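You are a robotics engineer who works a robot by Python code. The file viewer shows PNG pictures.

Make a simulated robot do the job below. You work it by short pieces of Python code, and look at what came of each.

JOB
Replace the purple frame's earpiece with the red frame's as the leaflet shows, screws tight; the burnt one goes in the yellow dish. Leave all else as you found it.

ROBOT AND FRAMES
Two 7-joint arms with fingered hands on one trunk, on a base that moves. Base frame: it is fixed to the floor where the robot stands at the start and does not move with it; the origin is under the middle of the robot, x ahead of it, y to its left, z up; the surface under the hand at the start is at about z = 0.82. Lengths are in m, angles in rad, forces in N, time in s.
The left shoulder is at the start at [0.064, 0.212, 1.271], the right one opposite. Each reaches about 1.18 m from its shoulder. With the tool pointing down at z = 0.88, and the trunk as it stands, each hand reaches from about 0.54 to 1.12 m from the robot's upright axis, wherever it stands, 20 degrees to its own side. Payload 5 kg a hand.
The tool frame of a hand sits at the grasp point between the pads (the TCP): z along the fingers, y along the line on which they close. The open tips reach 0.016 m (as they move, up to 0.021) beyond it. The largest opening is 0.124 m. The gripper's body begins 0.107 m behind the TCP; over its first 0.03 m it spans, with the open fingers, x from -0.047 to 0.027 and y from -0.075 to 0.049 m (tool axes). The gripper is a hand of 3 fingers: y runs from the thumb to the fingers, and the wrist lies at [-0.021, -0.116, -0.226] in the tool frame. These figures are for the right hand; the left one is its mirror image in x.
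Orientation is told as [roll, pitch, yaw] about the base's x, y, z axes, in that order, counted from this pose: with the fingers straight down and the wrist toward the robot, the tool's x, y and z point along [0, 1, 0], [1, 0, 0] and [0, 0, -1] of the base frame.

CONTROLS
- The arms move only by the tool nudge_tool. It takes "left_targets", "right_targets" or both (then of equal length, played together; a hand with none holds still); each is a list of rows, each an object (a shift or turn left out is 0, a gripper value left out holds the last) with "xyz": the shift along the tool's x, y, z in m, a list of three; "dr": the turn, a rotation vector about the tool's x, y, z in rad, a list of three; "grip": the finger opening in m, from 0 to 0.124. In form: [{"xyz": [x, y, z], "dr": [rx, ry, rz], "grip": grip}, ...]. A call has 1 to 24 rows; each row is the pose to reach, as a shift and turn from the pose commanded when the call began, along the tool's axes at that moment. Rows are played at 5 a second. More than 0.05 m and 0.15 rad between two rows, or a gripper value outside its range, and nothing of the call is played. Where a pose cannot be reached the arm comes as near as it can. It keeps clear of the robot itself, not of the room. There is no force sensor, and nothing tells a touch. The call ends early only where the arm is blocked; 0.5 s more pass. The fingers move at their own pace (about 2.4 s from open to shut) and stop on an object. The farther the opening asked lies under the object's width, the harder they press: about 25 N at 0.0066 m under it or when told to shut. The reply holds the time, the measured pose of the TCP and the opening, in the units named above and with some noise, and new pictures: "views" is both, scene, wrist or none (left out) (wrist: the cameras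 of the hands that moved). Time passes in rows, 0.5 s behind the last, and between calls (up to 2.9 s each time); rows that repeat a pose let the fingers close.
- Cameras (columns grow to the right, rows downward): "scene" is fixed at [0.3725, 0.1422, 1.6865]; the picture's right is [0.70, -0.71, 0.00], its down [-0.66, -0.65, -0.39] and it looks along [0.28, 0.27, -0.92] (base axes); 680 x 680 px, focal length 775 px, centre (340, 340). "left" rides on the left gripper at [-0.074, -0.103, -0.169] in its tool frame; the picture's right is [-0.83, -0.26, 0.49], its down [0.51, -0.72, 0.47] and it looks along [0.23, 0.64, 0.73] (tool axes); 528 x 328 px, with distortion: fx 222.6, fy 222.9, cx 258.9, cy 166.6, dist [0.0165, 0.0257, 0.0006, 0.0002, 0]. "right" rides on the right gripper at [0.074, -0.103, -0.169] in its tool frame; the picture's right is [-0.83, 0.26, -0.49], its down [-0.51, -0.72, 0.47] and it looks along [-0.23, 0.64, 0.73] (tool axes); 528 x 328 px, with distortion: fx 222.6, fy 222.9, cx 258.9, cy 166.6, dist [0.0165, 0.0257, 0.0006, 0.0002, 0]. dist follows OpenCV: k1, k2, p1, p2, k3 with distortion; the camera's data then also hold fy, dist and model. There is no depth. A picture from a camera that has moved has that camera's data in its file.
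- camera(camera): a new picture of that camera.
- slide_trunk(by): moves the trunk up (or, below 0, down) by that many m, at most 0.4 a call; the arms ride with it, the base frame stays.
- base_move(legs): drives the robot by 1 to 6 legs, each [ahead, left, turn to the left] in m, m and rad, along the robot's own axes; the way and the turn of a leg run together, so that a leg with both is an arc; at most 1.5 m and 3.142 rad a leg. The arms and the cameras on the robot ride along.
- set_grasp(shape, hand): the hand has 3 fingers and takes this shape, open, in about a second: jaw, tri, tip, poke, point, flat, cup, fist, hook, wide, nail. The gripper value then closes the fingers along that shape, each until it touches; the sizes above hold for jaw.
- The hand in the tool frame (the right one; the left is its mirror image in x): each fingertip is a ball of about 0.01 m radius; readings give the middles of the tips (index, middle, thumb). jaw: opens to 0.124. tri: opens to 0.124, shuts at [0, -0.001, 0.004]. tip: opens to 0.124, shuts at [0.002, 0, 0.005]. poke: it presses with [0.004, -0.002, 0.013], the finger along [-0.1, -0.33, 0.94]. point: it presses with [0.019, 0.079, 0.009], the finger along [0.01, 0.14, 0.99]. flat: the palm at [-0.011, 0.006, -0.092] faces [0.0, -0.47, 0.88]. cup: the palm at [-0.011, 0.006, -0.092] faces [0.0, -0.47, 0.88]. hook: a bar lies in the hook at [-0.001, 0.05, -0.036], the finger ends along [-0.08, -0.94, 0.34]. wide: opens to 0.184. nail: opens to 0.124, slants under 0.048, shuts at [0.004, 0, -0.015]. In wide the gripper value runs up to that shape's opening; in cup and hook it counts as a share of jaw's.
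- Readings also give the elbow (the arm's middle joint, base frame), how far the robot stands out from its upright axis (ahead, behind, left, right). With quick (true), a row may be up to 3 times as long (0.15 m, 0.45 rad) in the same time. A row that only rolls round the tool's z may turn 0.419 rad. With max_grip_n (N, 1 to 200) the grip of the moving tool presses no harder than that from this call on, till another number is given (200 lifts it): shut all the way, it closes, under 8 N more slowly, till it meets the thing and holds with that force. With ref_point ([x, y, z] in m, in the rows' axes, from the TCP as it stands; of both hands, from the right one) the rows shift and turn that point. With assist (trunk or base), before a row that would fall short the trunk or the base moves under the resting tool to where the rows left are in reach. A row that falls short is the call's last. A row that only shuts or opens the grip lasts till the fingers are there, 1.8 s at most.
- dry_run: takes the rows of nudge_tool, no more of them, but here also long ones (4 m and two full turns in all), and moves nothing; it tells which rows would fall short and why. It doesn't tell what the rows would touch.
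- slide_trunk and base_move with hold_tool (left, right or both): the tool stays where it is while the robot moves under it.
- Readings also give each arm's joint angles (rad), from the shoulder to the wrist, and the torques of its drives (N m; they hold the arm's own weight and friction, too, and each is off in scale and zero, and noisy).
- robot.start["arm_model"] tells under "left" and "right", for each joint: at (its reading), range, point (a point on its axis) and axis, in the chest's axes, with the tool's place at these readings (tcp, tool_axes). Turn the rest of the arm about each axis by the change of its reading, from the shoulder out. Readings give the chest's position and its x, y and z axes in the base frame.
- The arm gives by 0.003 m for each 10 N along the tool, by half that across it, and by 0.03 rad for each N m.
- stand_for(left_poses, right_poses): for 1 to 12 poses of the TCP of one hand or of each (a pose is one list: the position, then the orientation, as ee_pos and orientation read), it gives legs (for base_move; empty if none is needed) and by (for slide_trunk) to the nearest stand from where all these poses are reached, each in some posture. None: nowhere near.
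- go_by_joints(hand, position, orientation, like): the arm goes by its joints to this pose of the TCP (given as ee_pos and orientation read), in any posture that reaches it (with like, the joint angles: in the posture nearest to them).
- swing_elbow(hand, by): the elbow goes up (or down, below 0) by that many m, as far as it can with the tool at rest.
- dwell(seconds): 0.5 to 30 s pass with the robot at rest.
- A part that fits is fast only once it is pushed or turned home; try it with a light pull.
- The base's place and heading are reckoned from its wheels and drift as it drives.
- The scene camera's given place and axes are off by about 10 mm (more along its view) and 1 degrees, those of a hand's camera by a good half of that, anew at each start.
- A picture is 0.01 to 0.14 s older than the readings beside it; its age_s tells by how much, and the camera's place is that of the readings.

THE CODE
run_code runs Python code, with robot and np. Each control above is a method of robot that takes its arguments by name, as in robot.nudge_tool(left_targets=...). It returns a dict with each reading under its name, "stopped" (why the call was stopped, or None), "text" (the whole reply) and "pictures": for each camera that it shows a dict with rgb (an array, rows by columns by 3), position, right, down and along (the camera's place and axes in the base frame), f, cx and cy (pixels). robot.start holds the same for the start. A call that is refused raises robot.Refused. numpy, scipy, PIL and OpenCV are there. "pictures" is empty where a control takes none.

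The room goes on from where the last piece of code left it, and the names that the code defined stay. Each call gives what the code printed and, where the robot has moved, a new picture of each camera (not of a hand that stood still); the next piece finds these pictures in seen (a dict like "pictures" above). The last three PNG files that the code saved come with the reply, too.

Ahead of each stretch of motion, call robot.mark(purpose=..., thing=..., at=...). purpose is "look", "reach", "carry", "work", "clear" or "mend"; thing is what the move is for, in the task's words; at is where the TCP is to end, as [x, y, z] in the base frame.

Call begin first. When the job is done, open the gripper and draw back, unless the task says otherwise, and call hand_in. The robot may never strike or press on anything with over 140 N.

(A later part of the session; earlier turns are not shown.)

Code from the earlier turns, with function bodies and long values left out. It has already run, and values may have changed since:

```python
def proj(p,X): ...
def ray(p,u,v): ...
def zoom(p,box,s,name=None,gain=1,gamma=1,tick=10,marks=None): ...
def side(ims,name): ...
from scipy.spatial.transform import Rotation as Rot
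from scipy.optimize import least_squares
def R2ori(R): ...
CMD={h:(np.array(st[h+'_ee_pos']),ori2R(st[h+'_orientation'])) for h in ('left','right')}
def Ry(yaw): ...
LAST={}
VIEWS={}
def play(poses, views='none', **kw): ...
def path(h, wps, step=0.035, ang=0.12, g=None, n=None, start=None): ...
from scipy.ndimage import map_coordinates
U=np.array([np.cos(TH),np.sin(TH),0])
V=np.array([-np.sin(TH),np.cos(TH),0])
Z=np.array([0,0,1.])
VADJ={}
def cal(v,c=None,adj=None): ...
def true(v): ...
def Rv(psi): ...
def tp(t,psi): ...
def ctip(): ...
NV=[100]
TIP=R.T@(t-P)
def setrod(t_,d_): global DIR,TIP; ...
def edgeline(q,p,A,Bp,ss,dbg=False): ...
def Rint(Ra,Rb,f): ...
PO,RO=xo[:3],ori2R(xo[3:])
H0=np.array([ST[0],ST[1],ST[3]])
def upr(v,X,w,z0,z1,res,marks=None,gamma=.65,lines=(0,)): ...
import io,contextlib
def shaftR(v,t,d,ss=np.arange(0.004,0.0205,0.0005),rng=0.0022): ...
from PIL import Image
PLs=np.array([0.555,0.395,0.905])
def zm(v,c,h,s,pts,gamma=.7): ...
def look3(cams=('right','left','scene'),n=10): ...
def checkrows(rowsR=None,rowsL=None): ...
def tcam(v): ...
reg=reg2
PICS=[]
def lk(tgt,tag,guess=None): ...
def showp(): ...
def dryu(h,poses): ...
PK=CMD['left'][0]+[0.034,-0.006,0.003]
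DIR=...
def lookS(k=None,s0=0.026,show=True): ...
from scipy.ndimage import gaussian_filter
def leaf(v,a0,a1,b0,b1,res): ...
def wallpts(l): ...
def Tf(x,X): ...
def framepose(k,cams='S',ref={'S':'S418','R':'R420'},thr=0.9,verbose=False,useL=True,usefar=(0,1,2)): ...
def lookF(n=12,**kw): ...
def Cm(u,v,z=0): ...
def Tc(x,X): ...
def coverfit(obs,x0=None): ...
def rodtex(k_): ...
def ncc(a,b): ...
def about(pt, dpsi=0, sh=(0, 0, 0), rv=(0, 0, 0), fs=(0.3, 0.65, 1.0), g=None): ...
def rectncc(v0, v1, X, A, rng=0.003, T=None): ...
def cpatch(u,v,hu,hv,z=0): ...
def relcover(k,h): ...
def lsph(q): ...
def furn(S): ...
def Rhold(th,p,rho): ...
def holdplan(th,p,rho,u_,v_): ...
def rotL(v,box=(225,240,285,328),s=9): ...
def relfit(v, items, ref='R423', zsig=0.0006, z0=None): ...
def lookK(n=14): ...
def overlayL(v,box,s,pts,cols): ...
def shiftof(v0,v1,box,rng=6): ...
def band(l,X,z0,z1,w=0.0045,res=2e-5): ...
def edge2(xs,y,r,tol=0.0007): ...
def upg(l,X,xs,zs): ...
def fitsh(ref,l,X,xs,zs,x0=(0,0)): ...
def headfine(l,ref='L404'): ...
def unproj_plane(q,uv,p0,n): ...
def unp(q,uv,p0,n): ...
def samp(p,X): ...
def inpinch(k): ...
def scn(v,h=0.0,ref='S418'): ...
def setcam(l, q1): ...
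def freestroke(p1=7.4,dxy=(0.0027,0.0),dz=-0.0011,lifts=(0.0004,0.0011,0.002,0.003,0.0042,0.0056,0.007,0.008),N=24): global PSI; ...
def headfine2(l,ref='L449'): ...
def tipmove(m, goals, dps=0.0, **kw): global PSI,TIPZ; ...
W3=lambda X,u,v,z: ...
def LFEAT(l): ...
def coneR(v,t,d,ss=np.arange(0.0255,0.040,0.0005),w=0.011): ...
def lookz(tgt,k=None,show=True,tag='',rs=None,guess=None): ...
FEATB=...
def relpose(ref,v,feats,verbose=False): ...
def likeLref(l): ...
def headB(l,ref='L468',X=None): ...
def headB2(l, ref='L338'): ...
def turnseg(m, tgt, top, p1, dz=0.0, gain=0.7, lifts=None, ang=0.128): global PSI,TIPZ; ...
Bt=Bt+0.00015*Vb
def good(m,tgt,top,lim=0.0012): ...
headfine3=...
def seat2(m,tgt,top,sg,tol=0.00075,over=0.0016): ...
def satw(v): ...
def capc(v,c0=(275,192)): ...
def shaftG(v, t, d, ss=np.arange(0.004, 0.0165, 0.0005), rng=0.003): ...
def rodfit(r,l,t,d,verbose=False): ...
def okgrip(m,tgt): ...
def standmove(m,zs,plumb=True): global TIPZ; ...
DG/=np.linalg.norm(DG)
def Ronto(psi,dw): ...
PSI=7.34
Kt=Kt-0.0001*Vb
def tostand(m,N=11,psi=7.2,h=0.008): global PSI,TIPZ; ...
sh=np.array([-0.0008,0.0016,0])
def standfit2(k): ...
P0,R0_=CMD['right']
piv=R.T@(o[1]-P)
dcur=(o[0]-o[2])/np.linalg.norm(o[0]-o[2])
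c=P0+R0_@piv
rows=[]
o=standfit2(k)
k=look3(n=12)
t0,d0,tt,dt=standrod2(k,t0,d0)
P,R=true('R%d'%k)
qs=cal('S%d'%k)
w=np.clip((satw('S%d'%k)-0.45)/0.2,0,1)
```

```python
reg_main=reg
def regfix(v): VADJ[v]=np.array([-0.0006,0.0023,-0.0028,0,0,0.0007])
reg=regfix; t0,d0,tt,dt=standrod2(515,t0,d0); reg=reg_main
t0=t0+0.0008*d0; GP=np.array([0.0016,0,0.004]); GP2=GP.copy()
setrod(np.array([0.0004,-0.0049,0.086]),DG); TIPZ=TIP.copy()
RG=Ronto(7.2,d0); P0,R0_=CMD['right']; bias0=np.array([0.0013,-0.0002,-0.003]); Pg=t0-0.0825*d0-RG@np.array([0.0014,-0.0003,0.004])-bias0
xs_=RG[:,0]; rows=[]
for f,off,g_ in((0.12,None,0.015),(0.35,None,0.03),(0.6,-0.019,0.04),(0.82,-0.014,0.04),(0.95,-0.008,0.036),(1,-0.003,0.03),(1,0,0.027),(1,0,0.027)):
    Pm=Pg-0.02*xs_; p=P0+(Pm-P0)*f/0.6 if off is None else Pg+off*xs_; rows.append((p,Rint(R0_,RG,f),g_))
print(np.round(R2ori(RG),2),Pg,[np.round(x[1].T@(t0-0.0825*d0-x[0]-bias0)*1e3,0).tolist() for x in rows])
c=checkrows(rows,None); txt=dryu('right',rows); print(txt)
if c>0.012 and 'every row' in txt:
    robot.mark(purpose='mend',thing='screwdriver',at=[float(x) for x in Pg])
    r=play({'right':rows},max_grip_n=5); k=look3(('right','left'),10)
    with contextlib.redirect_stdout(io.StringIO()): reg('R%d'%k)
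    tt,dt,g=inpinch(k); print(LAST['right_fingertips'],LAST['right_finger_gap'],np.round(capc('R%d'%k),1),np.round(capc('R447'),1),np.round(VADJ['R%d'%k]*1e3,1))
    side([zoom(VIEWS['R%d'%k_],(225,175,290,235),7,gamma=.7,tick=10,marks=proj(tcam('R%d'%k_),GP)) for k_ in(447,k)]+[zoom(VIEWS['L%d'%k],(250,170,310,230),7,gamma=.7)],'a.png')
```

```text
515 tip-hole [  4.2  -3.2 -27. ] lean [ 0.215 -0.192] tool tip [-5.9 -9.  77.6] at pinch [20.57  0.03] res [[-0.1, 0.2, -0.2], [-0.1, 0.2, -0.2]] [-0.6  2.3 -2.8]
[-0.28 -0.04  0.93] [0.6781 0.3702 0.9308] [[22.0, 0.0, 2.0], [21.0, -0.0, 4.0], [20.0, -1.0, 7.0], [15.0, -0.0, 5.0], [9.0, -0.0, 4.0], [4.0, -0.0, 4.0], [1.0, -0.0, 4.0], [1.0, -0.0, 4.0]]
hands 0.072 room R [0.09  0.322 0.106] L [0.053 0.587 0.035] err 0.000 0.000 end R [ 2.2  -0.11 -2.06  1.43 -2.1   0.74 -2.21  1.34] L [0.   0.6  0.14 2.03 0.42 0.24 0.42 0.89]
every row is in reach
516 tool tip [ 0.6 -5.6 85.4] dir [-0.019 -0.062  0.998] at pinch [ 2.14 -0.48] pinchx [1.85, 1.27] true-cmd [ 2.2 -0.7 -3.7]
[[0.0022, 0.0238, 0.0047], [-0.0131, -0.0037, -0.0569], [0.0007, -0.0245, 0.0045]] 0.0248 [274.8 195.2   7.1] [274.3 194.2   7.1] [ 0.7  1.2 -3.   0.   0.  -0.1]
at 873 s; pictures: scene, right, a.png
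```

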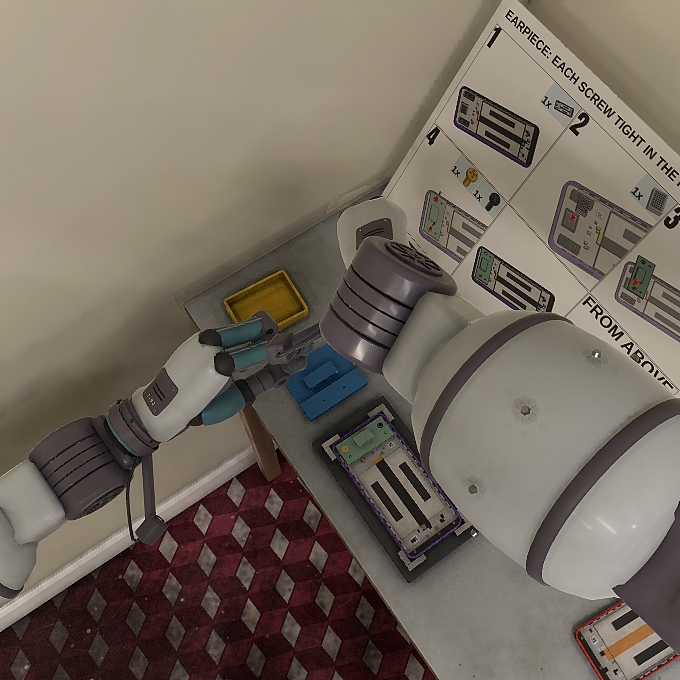

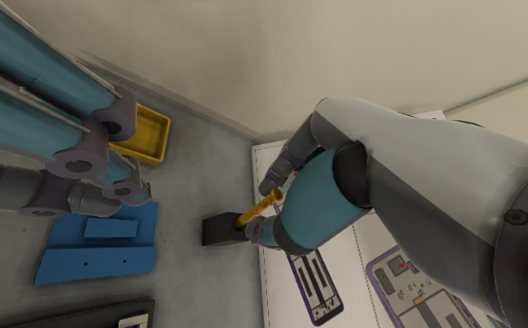

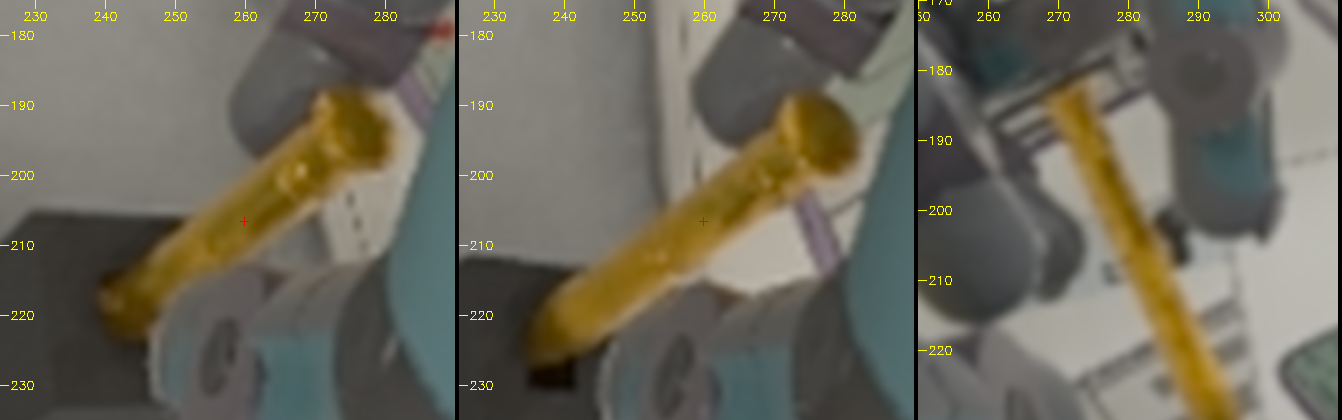

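```python
P0,R0_=CMD['right']; P1=P0+R0_@np.array([0.0009,-0.0002,0])
r=play({'right':[(P1,R0_,0.021),(P1,R0_,0.0)]},max_grip_n=5); print(LAST['right_fingertips'],LAST['right_finger_gap'])
r=play({'right':[(P1,R0_,0.0)]},max_grip_n=11); print(LAST['right_fingertips'],LAST['right_finger_gap'])
k=look3(('right','left'),10)
with contextlib.redirect_stdout(io.StringIO()): reg('R%d'%k)
tt,dt,g=inpinch(k); print([np.round(capc('R%d'%k_),1) for k_ in(402,448,501,k)])
side([zoom(VIEWS['R%d'%k_],(225,175,290,235),7,gamma=.7,tick=10,marks=proj(tcam('R%d'%k_),GP)) for k_ in(402,501,k)],'a.png')
```

```text
[[0.003, 0.0114, 0.0054], [-0.0135, -0.005, -0.0613], [-0.0006, -0.0151, 0.0037]] 0.0079
[[0.003, 0.0114, 0.0054], [-0.0119, -0.0035, -0.0691], [-0.0001, -0.0138, 0.0027]] 0.0062
517 tool tip [-0.4 -5.6 87.2] dir [-0.019 -0.061  0.998] at pinch [ 1.22 -0.52] pinchx [1.21, 0.64] true-cmd [ 1.9 -0.1 -2. ]
[array([276.5, 194.5,   7. ]), array([274.8, 194.5,   7.3]), array([275.3, 197.2,   7.2]), array([275.8, 194.5,   7.3])]
at 876 s; pictures: scene, right, a.png
```

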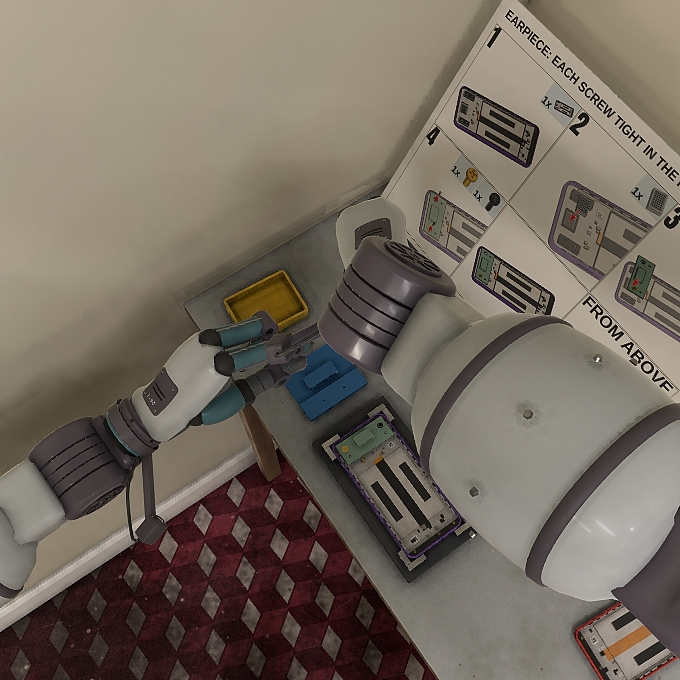

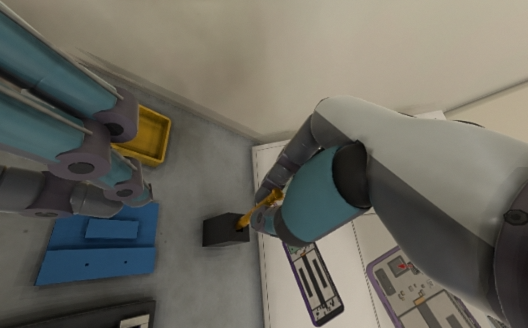

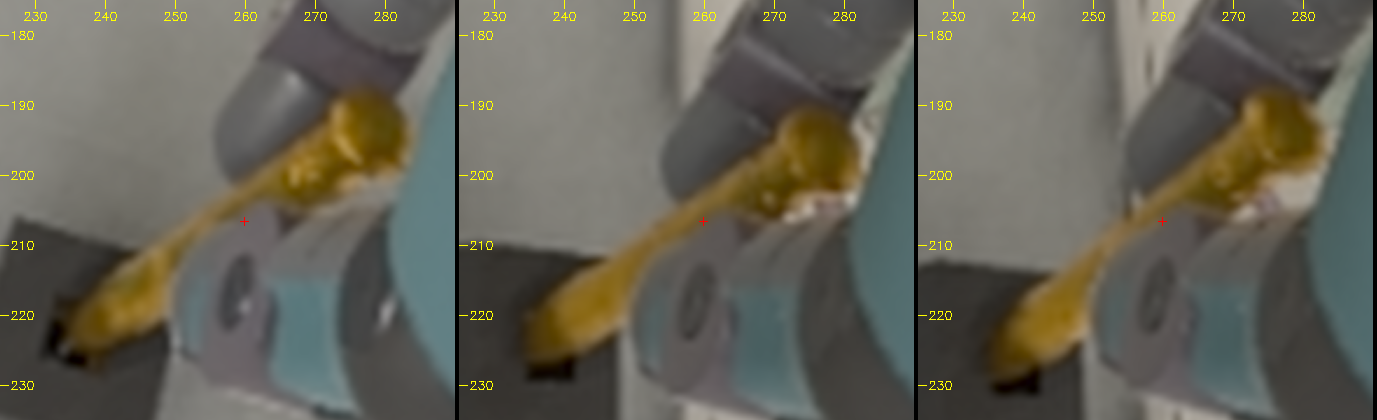

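```python
def fromstand(tgt,psiE,tt,d0,Pobs,hov=0.009,out=0.05,N=18):
    global PSI,TIPZ
    P0,R0_=CMD['right']; setrod(tt,tt-GP); TIPZ=TIP.copy(); c0=ctip(); up=[(P0-d0*s*out/0.05,R0_,0.0) for s in(0.002,0.007,0.016,0.028,0.04,0.05)]
    cs=c0-d0*out; ce=tgt+[0,0,hov]-np.array([np.interp(psiE,[1.85,4.55,7.3],[0.0009,0.0033,0.001]),-0.0012,-0.0028]); i=np.arange(1,N+1); w=np.minimum(1,np.minimum(i/3,(N+1-i)/3.5)); f=np.cumsum(w)/w.sum(); car=[]
    for j,x in zip(i,f):
        e=min(1,x*1.4); e=e*e*(3-2*e); p=cs+(ce-cs)*e; p[2]=np.interp(j/N,[0,0.15,0.4,0.85,1],[cs[2],cs[2]+0.007,cs[2]+0.003,ce[2]+0.006,ce[2]])
        Rr=Rint(R0_,Rv(7.2),min(1,x*2.2))@Rv(7.2).T@Rv(7.2+(psiE-7.2)*x); car.append((p-Rr@TIP,Rr,0.0))
    rowsR=up+car; PL0,RL0=CMD['left']; rl=path('left',[(Pobs+[-0.0012,0,0],RO)],n=8); rowsL=[(PL0,RL0,None)]*(len(rowsR)-8)+rl
    assert checkrows(rowsR,rowsL)>0.015
    robot.mark(purpose='carry',thing='screwdriver',at=[float(x) for x in rowsR[-1][0]])
    r=play({'right':rowsR,'left':rowsL},max_grip_n=16,quick=True); PSI=psiE
GP=np.array([0.0014,-0.0008,0.004]); GP2=GP.copy()
fromstand(Kt,4.42,np.array([-0.0003,-0.0065,0.0862]),d0,PK); PICS.clear(); m=lk(Kt,'over'); headfine3('L%d'%(NV[0]+100)); showp(); print(LAST['right_fingertips'])
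```

```text
hands 0.032 room R [0.058 0.322 0.108] L [0.048 0.588 0.033] err 0.015 0.000 end R [ 2.05 -0.34 -1.92  1.02 -1.32  2.    0.06  1.27] L [0.25 0.59 0.01 1.88 0.41 0.19 0.41 0.87]
over   518 t881 psi 4.42 tip [ 0.6 -0.1  9.4] tool [ 0.9 -6.2 85.7] pinch [1.9 0.1] bias [ 2.7 -0.6 -2.9] lean [0.003 0.01 ] el 1.27 q6 2.01
L518 head (array([-0.1 ,  0.03]), np.float64(0.994)) shank -0.04 ring (array([0.02, 0.12]), np.float64(0.978)) frame (array([-0.08,  0.14]), np.float64(0.983))
[[0.0038, 0.0104, 0.0052], [-0.0126, -0.0026, -0.0714], [0.0008, -0.0131, 0.003]]
at 881 s; pictures: scene, right, left, a.png
```

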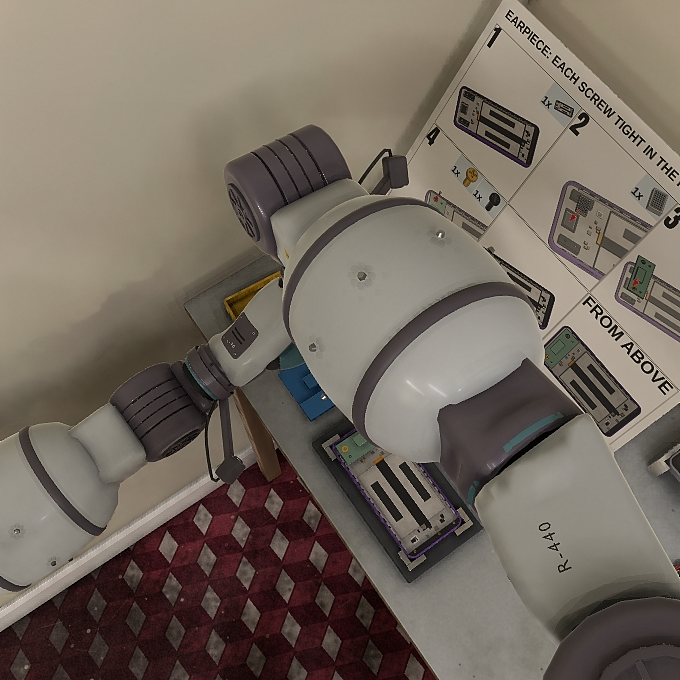

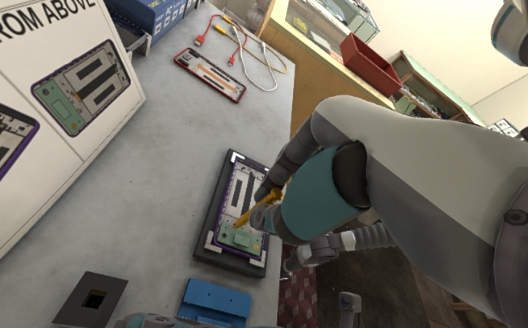

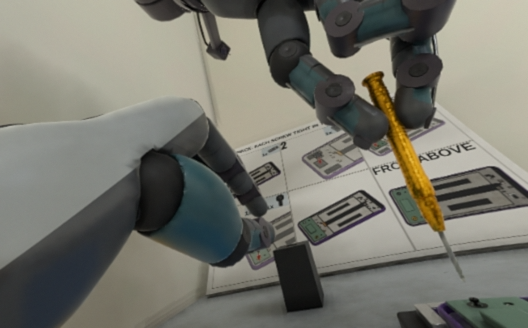

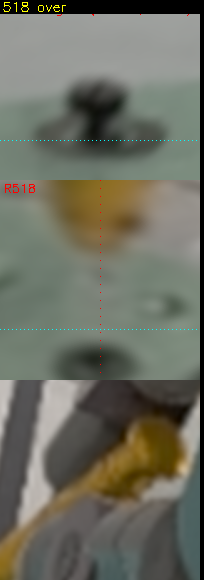

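```python
def land2(m,tgt,top,sg,over=0.002,gain=0.85,dps=0.012):
    global PSI,TIPZ
    t,d,tt,dt=m; P0,R0_=CMD['right']; c=P0+R0_@tt; setrod(tt,dt if abs(dt[1]-DIR[1])+abs(dt[0]-DIR[0])>0.03 else DIR); TIPZ=TIP.copy(); e=(tgt-t)*gain; e[2]=0; h=t[2]-tgt[2]-top
    zs=([h-0.0035] if h>0.0045 else [])+[max(0,h-0.0012),h+0.0002,h+over]; R1=Rv(PSI+sg*dps*len(zs)); rows=[]
    for i,z in enumerate(zs): Rr=Rint(R0_,R1,(i+1)/len(zs)); rows.append((c+e+[0,0,-z]-Rr@tt,Rr,None))
    r=play({'right':rows}); PSI+=sg*dps*len(zs); return lk(tgt,'land',tgt+[0,0,top])
KLAG=0.002
def turnseg(m,tgt,top,p1,dz=0.0,gain=0.9,lifts=None,ang=0.095,drag=None,look=True):
    global TIPZ,PSI
    bx=lambda p:np.interp(p,[1.85,4.55,5.45,7.3],[0.0009,0.0033,0.0033,0.0012]); by=lambda p:np.interp(p,[1.85,4.55,5.45,7.3],[-0.0012,-0.0012,-0.0016,-0.0007])
    tt=(m[2]+TIP)/2; setrod(tt,DIR); TIPZ=TIP.copy()
    e=(tgt-m[0])[:2]*gain; p0=PSI; c0=ctip(); nl_=0 if lifts is None else len(lifts); N=min(24,int(np.ceil(abs(p1-p0)/ang+1.5))); i=np.arange(1,N+1); w=np.minimum(1,np.minimum(i/2.5,(N+1-i)/2.5)); f=np.cumsum(w)/w.sum(); L=np.r_[np.zeros(N-nl_),lifts if nl_ else []]
    om=(p1-p0)*(w+np.r_[w[1:],0])/2/w.sum()/0.2; om[-1]=0; rows=[]
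    for j,x,l_,o_ in zip(i,f,L,om):
        p=p0+(p1-p0)*x; dr=np.zeros(2) if drag is None else np.array(drag)*np.clip((j-(N-nl_-3))/4,0,1)
        rows.append(tp(c0+np.r_[e*min(1,j/3)-[bx(p)-bx(p0),by(p)-by(p0)]+dr,dz*min(1,j/2)+l_]-KLAG*o_*Ry(p)[:,0],p))
    r=play({'right':rows}); PSI=p1
    if not look: return (tgt+[0,0,top],None,TIP.copy(),None)
    return lk(tgt,'turn' if lifts is None else 'lift',tgt+[0,0,top] if lifts is None else None)
PICS.clear(); robot.mark(purpose='mend',thing='black screw',at=[float(x) for x in tp(Kt+[0,0,0.0024],7.4)[0]])
m=land2(m,Kt,0.0024,1)
if good(m,Kt,0.0024,0.001): m=turnseg(m,Kt,0.0024,5.45,0.0); headfine3('L%d'%(NV[0]+100))
showp(); print(LAST['right_fingertips'])
```

```text
land   519 t882 psi 4.47 tip [0.8 0.1 2.7] tool [ 1.4 -6.2 85.5] pinch [ 2.2 -0.3] bias [ 3.  -0.4 -0.9] lean [0.005 0.003] el 1.26 q6 2.00
turn   520 t885 psi 5.45 tip [-0.7  0.4  2.8] tool [ 0.8 -6.  85.7] pinch [ 2.1 -0.2] bias [ 2.6 -0.1 -0.6] lean [-0.001  0.001] el 1.23 q6 1.95
L520 head (array([-0.04, -0.11]), np.float64(0.958)) shank 0.04 ring (array([-0.01,  0.08]), np.float64(0.967)) frame (array([-0.06,  0.14]), np.float64(0.991))
[[0.0038, 0.0104, 0.0052], [-0.0126, -0.0026, -0.0714], [0.0008, -0.0131, 0.003]]
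at 885 s; pictures: scene, right, a.png
```

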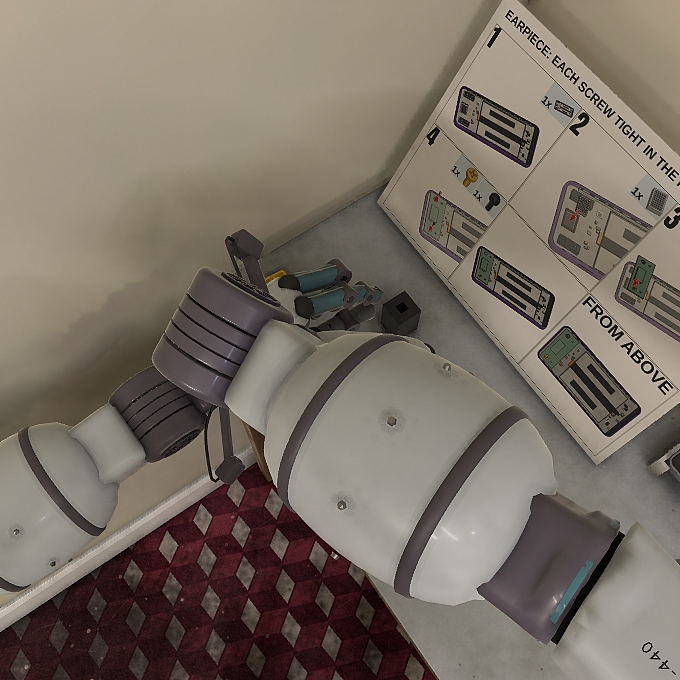

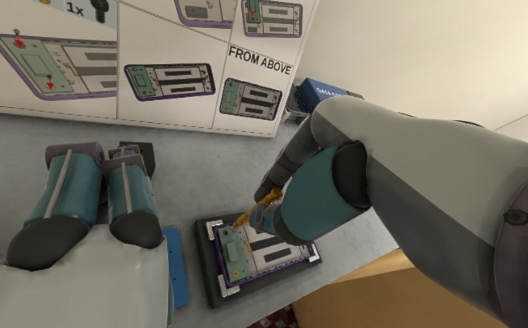

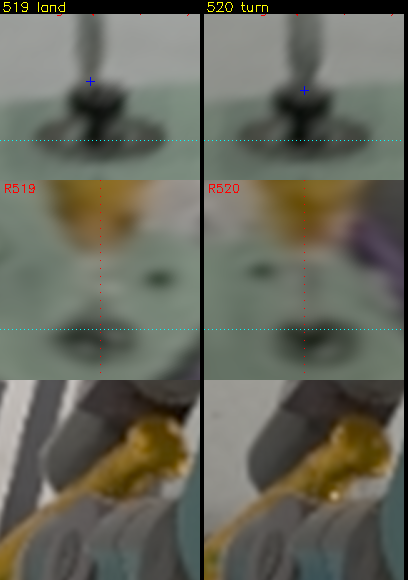

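```python
PICS.clear(); m=turnseg(m,Kt,0.0024,7.5,0.0,gain=0.6,lifts=(0.001,0.0025,0.0042,0.0058,0.0068),drag=(-0.0003,-0.0006)); l='L%d'%(NV[0]+100); headfine3(l); showp(); print(LAST['right_fingertips'])
side([upr('L483',Kt,0.006,-0.002,0.006,2.5e-5,None,lines=(0,)),upr(l,Kt,0.006,-0.002,0.006,2.5e-5,None,lines=(0,))],'b.png')
```

```text
lift   521 t890 psi 7.50 tip [-1.8 -1.3  7.8] tool [ 2.2 -6.3 86. ] pinch [1.8 0.1] bias [ 0.6 -0.5 -2.2] lean [-0.029  0.005] el 1.31 q6 0.52
L521 head (array([0.13, 0.08]), np.float64(0.995)) shank 0.01 ring (array([-0.05,  0.1 ]), np.float64(0.987)) frame (array([-0.15,  0.23]), np.float64(0.969))
[[0.0038, 0.0104, 0.0052], [-0.0126, -0.0026, -0.0714], [0.0018, -0.0132, 0.0031]]
at 890 s; pictures: scene, right, a.png, b.png
```

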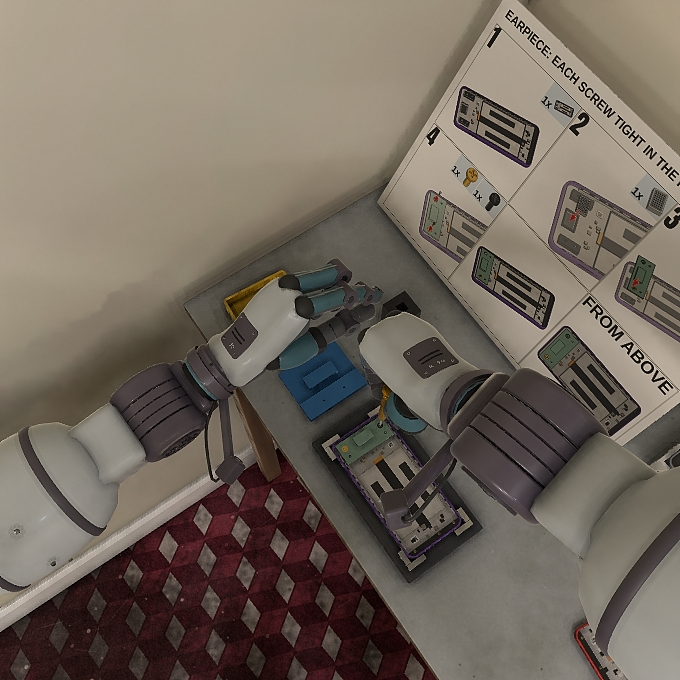

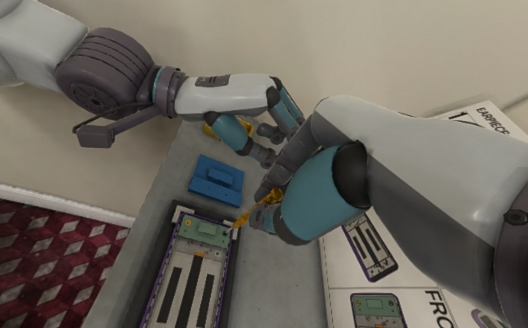

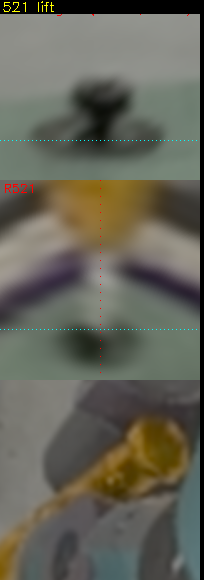

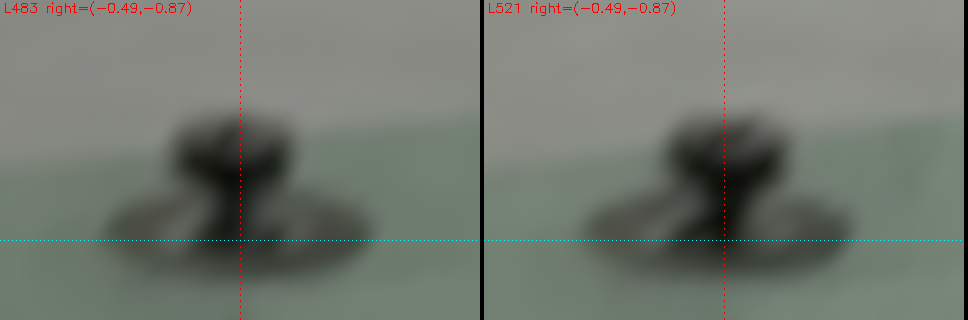

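```python
PICS.clear(); setrod(m[2],DIR); TIPZ=TIP.copy(); c0=ctip(); p0=PSI; p1=5.33; g=Bt+[0,0,0.0085]-np.array([0.003,-0.001,-0.0028]); N=14; i=np.arange(1,N+1); w=np.minimum(1,np.minimum(i/3.5,(N+1-i)/3.5)); f=np.cumsum(w)/w.sum(); rows=[]
for j,x in zip(i,f):
    e=np.clip((j-1.5)/(N-3.5),0,1); e=e*e*(3-2*e); p=c0+(g-c0)*e; p[2]=np.interp(j,[0,2,N-3,N],[c0[2],c0[2]+0.006,g[2]+0.005,g[2]]); rows.append(tp(p,p0+(p1-p0)*x))
rowsL=path('left',[(PO+[-0.0012,0,0],RO)],n=6); rowsL+=[rowsL[-1]]*(N-6)
if checkrows(rows,rowsL)>0.012:
    robot.mark(purpose='reach',thing='brass screw',at=[float(x) for x in rows[-1][0]])
    r=play({'right':rows,'left':rowsL},quick=True); PSI=p1; LR='L468'; FEATL=FEATB; m=lk(Bt,'over'); l='L%d'%(NV[0]+100); headB2('L482'); headB2(l); showp()
    def blackfromO(l):
        fc,c1=shiftof('L472',l,(406,275,416,286),rng=3); hd,c2=shiftof('L472',l,(427,268,441,273),rng=3); print(l,'black head-frame px',np.round(hd-fc,2),c2,c1)
    blackfromO(l)
    side([upr('L482',Bt,0.006,-0.002,0.006,2.5e-5,None,lines=(0,)),upr(l,Bt,0.006,-0.002,0.006,2.5e-5,None,lines=(0,)),upr(l,Kt,0.006,-0.002,0.006,2.5e-5,None,lines=(0,))],'b.png')
```

```text
hands 0.046 room R [0.107 0.322 0.116] L [0.048 0.586 0.03 ] err 0.005 0.000 end R [ 1.98 -0.21 -1.78  1.54 -1.92  2.01 -0.47  1.25] L [0.16 0.6  0.06 1.93 0.41 0.22 0.42 0.88]
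over   522 t894 psi 5.33 tip [-0.3 -0.5  9.2] tool [ 1.5 -5.9 86.4] pinch [1.6 0.2] bias [ 3.  -0.8 -1.6] lean [0.011 0.017] el 1.24 q6 2.01
L482 head-ring (shade) [0.26 0.25] 0.908 by colour x 0.19 ring [-0.13 -0.04]
L522 head-ring (shade) [0.3  0.32] 0.905 by colour x 0.17 ring [-0.07 -0.07]
L522 black head-frame px [0.9  0.17] 0.994 0.99
at 894 s; pictures: scene, right, left, a.png, b.png
```

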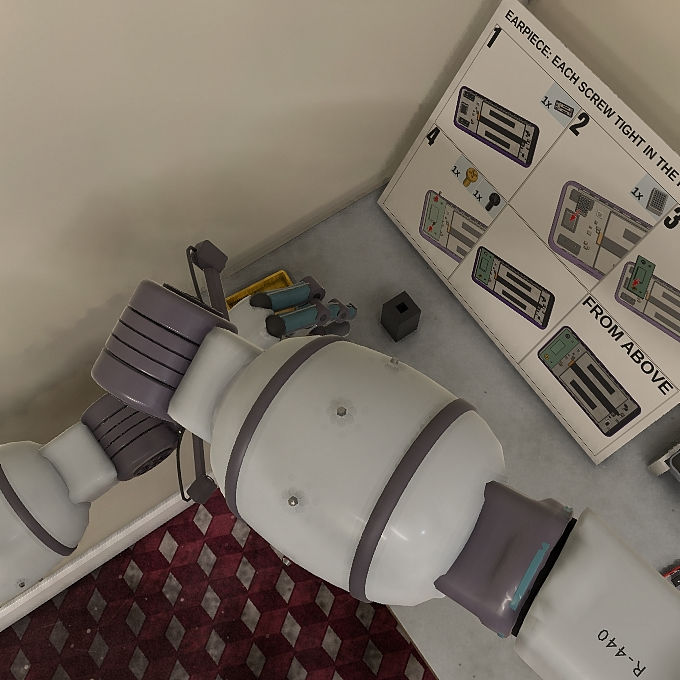

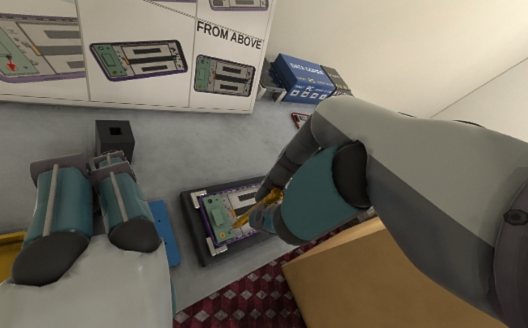

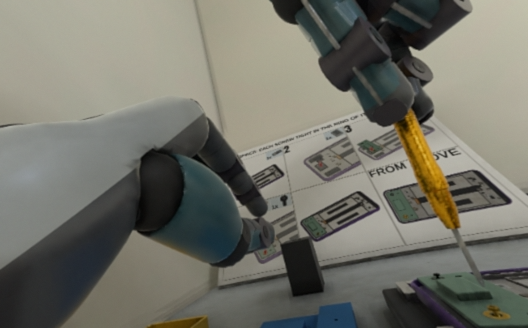

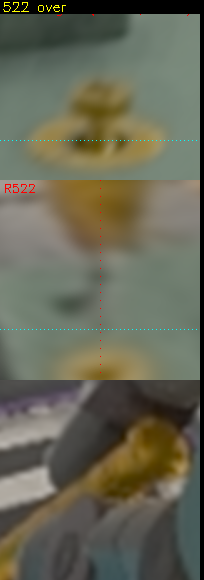

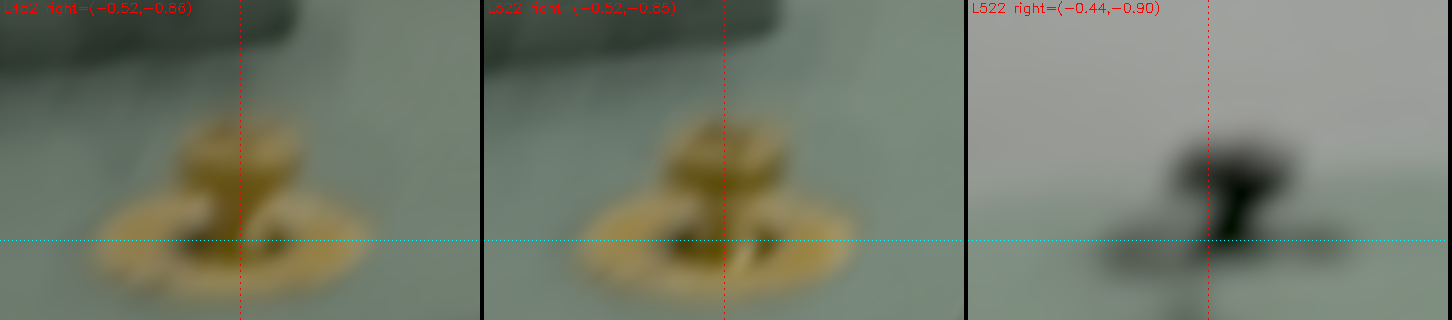

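```python
PICS.clear(); robot.mark(purpose='work',thing='brass screw',at=[float(x) for x in tp(Bt+[0,0,0.008],7.25)[0]])
m=land2(m,Bt,0.0023,1,over=0.0016); l='L%d'%(NV[0]+100); headB2(l); blackfromO(l); showp()
```

```text
land   523 t895 psi 5.38 tip [-0.4  0.   2.3] tool [ 2.3 -6.4 84.9] pinch [ 2.1 -0.9] bias [ 2.5 -1.6 -1.6] lean [0.015 0.013] el 1.24 q6 2.01
L523 head-ring (shade) [0.19 0.24] 0.840 by colour x 0.20 ring [-0.01 -0.08]
L523 black head-frame px [0.66 0.22] 0.994 0.99
at 895 s; pictures: scene, right, a.png
```

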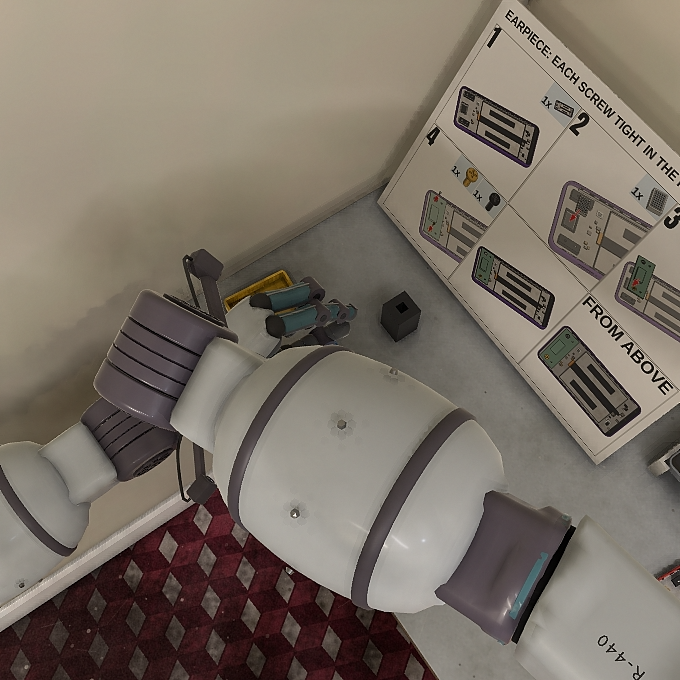

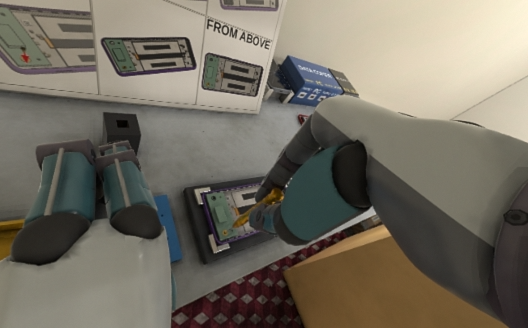

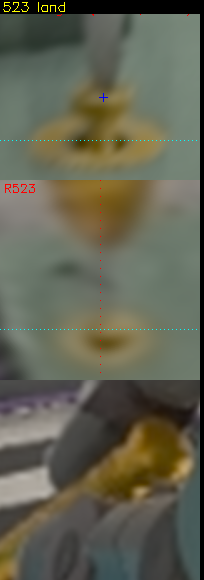

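```python
PICS.clear(); m=turnseg(m,Bt,0.0023,7.25,-0.0009,gain=0.6,lifts=(0.001,0.0025,0.0042,0.0058,0.007),drag=(0.0005,0.0009)); l='L%d'%(NV[0]+100); headB2(l); blackfromO(l); showp(); print(LAST['right_fingertips'])
side([upr('L522',Bt,0.006,-0.002,0.006,2.5e-5,None,lines=(0,)),upr(l,Bt,0.006,-0.002,0.006,2.5e-5,None,lines=(0,)),upr(l,Kt,0.006,-0.002,0.006,2.5e-5,None,lines=(0,))],'b.png')
```

```text
lift   524 t900 psi 7.25 tip [1.1 1.1 5.8] tool [ 0.9 -6.  86.8] pinch [1.2 0. ] bias [ 0.4  0.2 -2.3] lean [-0.02   0.013] el 1.28 q6 0.79
L524 head-ring (shade) [-0.2   0.12] 0.839 by colour x -0.18 ring [-0.08 -0.05]
L524 black head-frame px [0.77 0.15] 0.994 0.985
[[0.0028, 0.011, 0.0051], [-0.0126, -0.0026, -0.0714], [0.0006, -0.0135, 0.0028]]
at 900 s; pictures: scene, right, a.png, b.png
```

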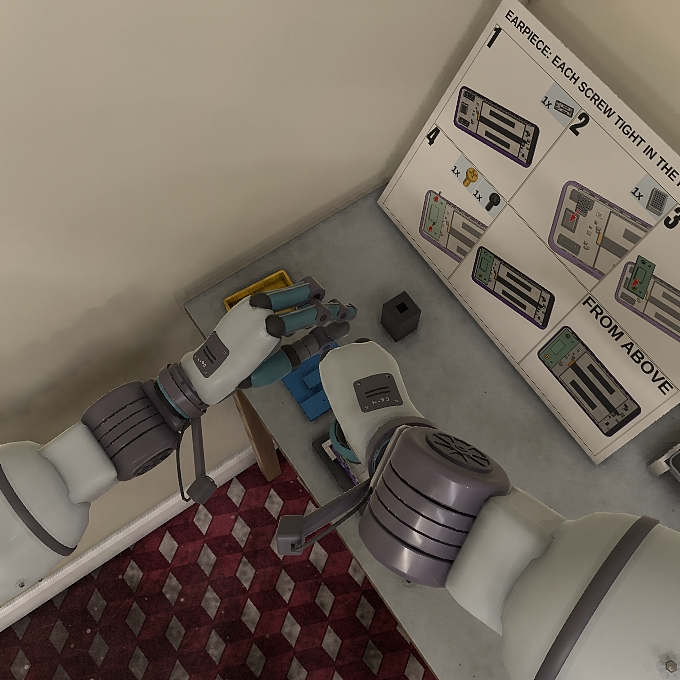

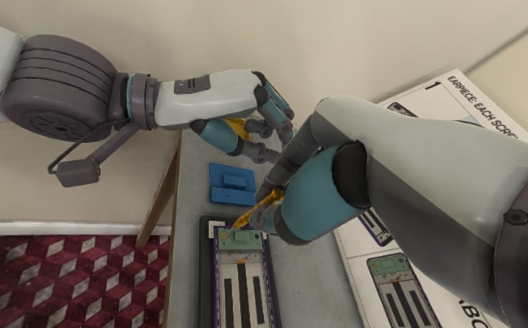

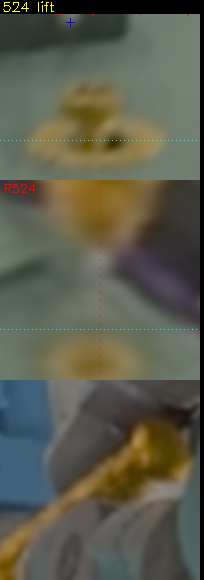

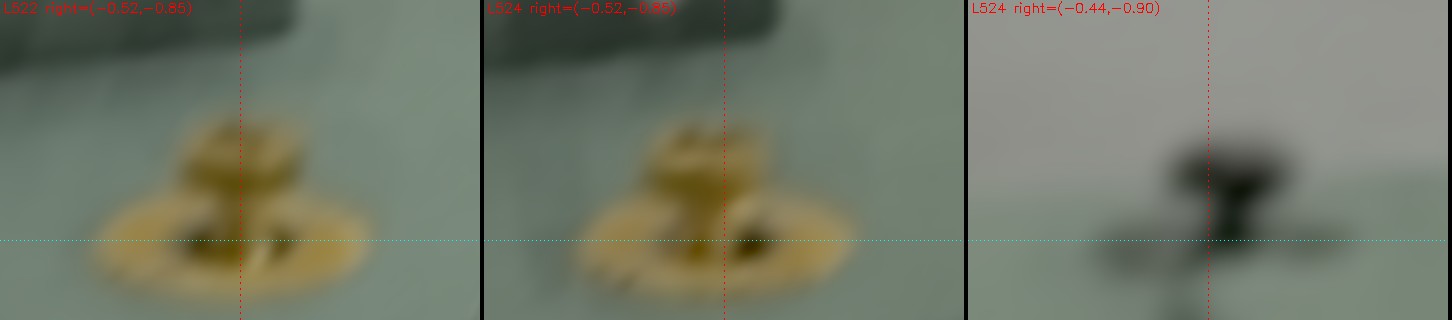

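```python
def regH(v,verbose=False):
    # shift the right view so that the stand's top face falls into place (edges of face and hole that the driver leaves free)
    G=gaussian_filter(VIEWS[v]['fl'].mean(2),0.4); o=satw(v); a0=VADJ[v].copy()
    def edgesH(hw,sgn):
        out=[]
        for n_,t_ in((U,V),(-U,V),(V,U),(-V,U)):
            for s in np.linspace(-0.7,0.7,7): out.append((H0+hw*(n_+s*t_),n_,sgn))
        return out
    E=edgesH(0.00535,1)
    for it in range(3):
        q=cal(v); A=[];b=[]
        for X,n_,sg in E:
            xs=np.arange(-0.0024,0.00241,0.0001); uv=proj(q,X+xs[:,None]*n_); g=map_coordinates(G,[uv[:,1],uv[:,0]],order=3); oo=map_coordinates(o,[uv[:,1],uv[:,0]],order=1)
            if oo.max()>0.3 or g.max()>80: continue
            dg=np.clip(np.gradient(g),0,None)**2
            if g[-5:].mean()-g[:5].mean()<8: continue
            A.append(n_[:2]); b.append((dg*xs).sum()/dg.sum())
        if len(A)<5: return None
        A=np.array(A); b=np.array(b); s=least_squares(lambda x:np.r_[(A@x[:2]+x[2]-b)/0.0002,x[:2]/0.002,x[2]/0.0002],np.zeros(3),x_scale=1e-3,loss='soft_l1').x; VADJ[v][:2]-=s[:2]
    if verbose: print(v,len(A),np.round((VADJ[v]-a0)[:2]*1e3,2),end=' ')
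def rimoff(k,tt,s0=0.03):
    r,l='R%d'%k,'L%d'%k; P,R=true(r); qr,ql=cal(r),cal(l); dn=tt-GP; dn/=np.linalg.norm(dn); t,d=P+R@tt,R@dn; c=capc(r); rc=ray(qr,c[0]+0.25,c[1]+0.25)
    m_,s,n,sd=coneR(r,t,d,ss=np.arange(s0,s0+0.011,0.0005),w=0.009); X=t-s*d+m_*n; n1=np.cross(X-qr['position'],rc); n1/=np.linalg.norm(n1); n1*=-np.sign(n1[1]); c1=n1@qr['position']
    n2,c2=edgeline(ql,VIEWS[l],t,t-d,np.arange(max(s0,0.028),0.07,0.001)); n2,c2=n2*np.sign(n2[1]),c2*np.sign(n2[1]); o=[]
    for z in(0,-0.028): X=H0+[0,0,z]; o.append((c1-n1@X,c2-n2@X))
    o=np.array(o)*1e3; xy=[np.linalg.solve(np.array([n1[:2],n2[:2]]),a) for a in o]
    print(k,'depth %.0f'%((t-H0)[2]*1e3),'model',np.round((t-H0)[:2]*1e3,1),'| rim R,L',np.round(o[0],2),'-> ',np.round(xy[0],1),'| ledge R,L',np.round(o[1],2),'->',np.round(xy[1],1)); return xy
for k_,tt_ in[(415,(0,-4.2,84.7)),(416,(0,-4.2,84.7)),(417,(0,-4.2,84.7)),(495,(4.9,-8.8,84.1)),(496,(4.9,-8.8,84.1)),(497,(4.9,-8.8,84.1)),(510,(2.2,-7.1,85)),(511,(2.2,-7.1,85)),(512,(2.2,-7.1,84)),(513,(2.2,-7.1,84))]:
    regH('R%d'%k_,True); rimoff(k_,np.array(tt_)*1e-3,0.036 if k_ in(417,512) else 0.028 if k_ not in(415,495,510) else 0.022)
side([zm('R%d'%k_,(234,226),13,14,proj(cal('R%d'%k_),np.array([H0+0.00535*(a*U+b*V) for a in(-1,1) for b in(-1,1)])),gamma=.5) for k_ in(416,497,511,513)],'a.png')
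Image.fromarray(np.hstack([zm('R%d'%k_,np.round(proj(cal('R%d'%k_),H0)),16,12,proj(cal('R%d'%k_),np.array([H0+[0,0,z]+0.00535*(a*U+b*V) for a in(-1,1) for b in(-1,1) for z in(0,-0.028)])),gamma=.4) for k_ in(462,466,481,506)])).save('b.png')
```

```text
R415 27 [-0.26 -0.02] 415 depth 8 model [ 0.4 -0.5] | rim R,L [ 0.18 -0.33] ->  [-0.3 -0.3] | ledge R,L [-0.04 -0.25] -> [-0.7 -0.2]
R416 13 [-0.37  0.18] 416 depth -24 model [-0.2  0. ] | rim R,L [-0.88 -0.1 ] ->  [-2.5 -0. ] | ledge R,L [-1.28 -0.06] -> [-3.4  0. ]
417 depth -32 model [ 0.2 -0.1] | rim R,L [-0.24 -0.11] ->  [-0.8 -0.1] | ledge R,L [-0.5  0.1] -> [-1.   0.1]
R495 23 [-0.2 -0.1] 495 depth 10 model [-2.8  1. ] | rim R,L [-2.34  1.35] ->  [-2.6  1.4] | ledge R,L [-2.83  1.54] -> [-3.4  1.6]
R496 12 [-0.25  0.14] 496 depth -21 model [-2. -0.] | rim R,L [-2.43  0.93] ->  [-3.8  1. ] | ledge R,L [-2.88  1.22] -> [-4.2  1.3]
R497 6 [-0.84 -0.23] 497 depth -25 model [-0.3 -1.7] | rim R,L [ 0.85 -0.23] ->  [ 1.5 -0.3] | ledge R,L [ 0.79 -0.06] -> [ 1.7 -0.1]
R510 22 [-0.07  0.12] 510 depth 7 model [-1.2 -0.4] | rim R,L [-0.54 -1.03] ->  [-3.4 -0.9] | ledge R,L [-0.8  -1.16] -> [-4.3 -1. ]
R511 12 [-0.19  0.07] 511 depth -24 model [0.6 0.9] | rim R,L [-0.7   0.21] ->  [-1.2  0.2] | ledge R,L [-0.93 -0.07] -> [-2.3 -0. ]
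512 depth -28 model [0.7 0.9] | rim R,L [ 0.81 -0.86] ->  [ 0.1 -0.9] | ledge R,L [ 1.17 -1.67] -> [-0.7 -1.6]
513 depth -24 model [0.2 1.2] | rim R,L [ 0.37 -0.38] ->  [ 0.1 -0.4] | ledge R,L [ 0.89 -1.53] -> [-1.  -1.5]
at 900 s; pictures: a.png, b.png
```

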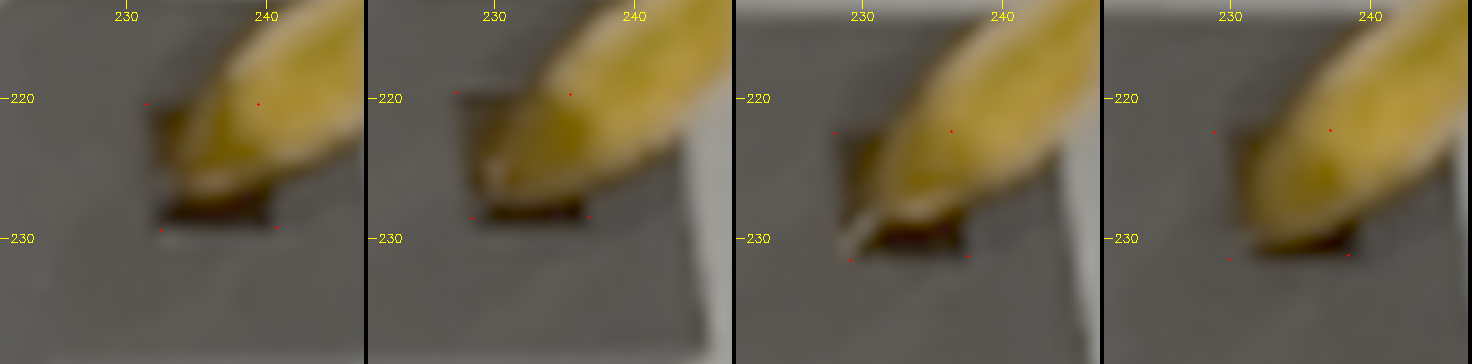

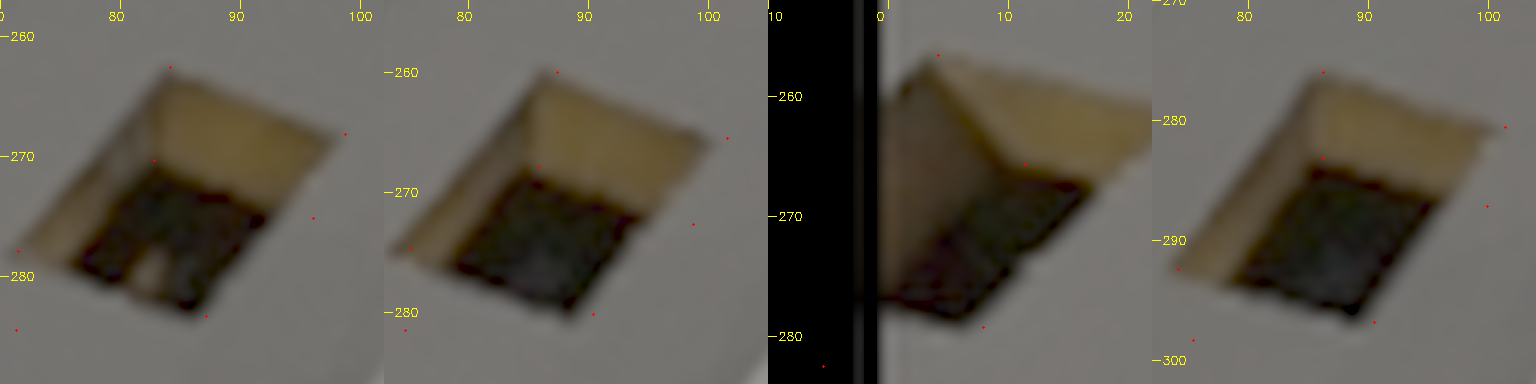

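```python
def tostand(m,N=11,psi=7.2,h=0.008):
    global PSI,TIPZ
    R0_=CMD['right'][1]; setrod(m[2],m[3]); TIPZ=TIP.copy(); c0=ctip(); ce=H0+[0,0,h]-np.array([0.0016,-0.0002,-0.0027]); rows=[]
    for j in range(1,N+1):
        x=j/N; e=np.clip((x-0.2)/0.68,0,1); e=e*e*(3-2*e); p=c0+(ce-c0)*e; p[2]=np.interp(x,[0,0.1,0.25,0.45,0.7,0.9,1],[c0[2],c0[2]+0.005,c0[2]+0.022,0.892,0.897,ce[2]+0.004,ce[2]])
        Rr=Rint(R0_,Rv(psi),min(1,x*1.15)); rows.append((p-Rr@TIP,Rr,None))
    rowsL=path('left',[(PLs,RO)],n=6); rowsL+=[rowsL[-1]]*(N-6)
    assert checkrows(rows,rowsL)>0.015
    r=play({'right':rows,'left':rowsL}); PSI=psi
def lookS2(s0):
    k=look3(('right','left'),12); r='R%d'%k
    with contextlib.redirect_stdout(io.StringIO()): lookS(k,s0=max(s0,0.026),show=False)
    regH(r,True); xy=rimoff(k,TIP,s0); P,R=true(r); t,d=P+R@TIP,R@DIR; qr=cal(r); print('  cap',np.round(capc(r),1),'true-cmd',np.round((P-CMD['right'][0])*1e3,1),'lean',np.round(d[:2],3),'shaft',np.round(shaftR(r,t,d,rng=0.003)[0]*1e3,2))
    X=np.array([t-s*d for s in(0,.0223,.039,.05,.06)]+[H0+0.00535*(a*U+b*V) for a in(-1,1) for b in(-1,1)])
    side([zm(r,np.round(proj(qr,H0+[0,0,0.008])),16,14,proj(qr,X),gamma=.55),upr('L%d'%k,H0,0.012,-0.004,0.041,1e-4,X[:5],lines=(-0.00535,0,0.00535))],'a.png'); return t,d,xy
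robot.mark(purpose='carry',thing='screwdriver',at=[float(x) for x in H0+[0,0,0.046]])
tt=np.array([0.0011,-0.0061,0.0864]); m=(m[0],m[1],tt,tt-np.array([0.0015,0,0.004])); tostand(m,N=12); t,d,xy=lookS2(0.022)
```

```text
hands 0.045 room R [0.108 0.321 0.118] L [0.048 0.586 0.031] err 0.000 0.000 end R [ 2.08  0.05 -1.85  1.4  -1.87  0.68 -2.49  1.29] L [-0.01  0.6   0.14  2.03  0.42  0.25  0.42  0.9 ]
R525 28 [-0.07 -0.02] 525 depth 9 model [-0.3  0.6] | rim R,L [-0.66  0.64] ->  [-0.2  0.6] | ledge R,L [-0.82  0.77] -> [-0.3  0.8]
  cap [275.8 194.8   7.1] true-cmd [ 1.3  0.2 -2.2] lean [-0.     0.002] shaft -0.21
at 902 s; pictures: scene, right, left, a.png
```

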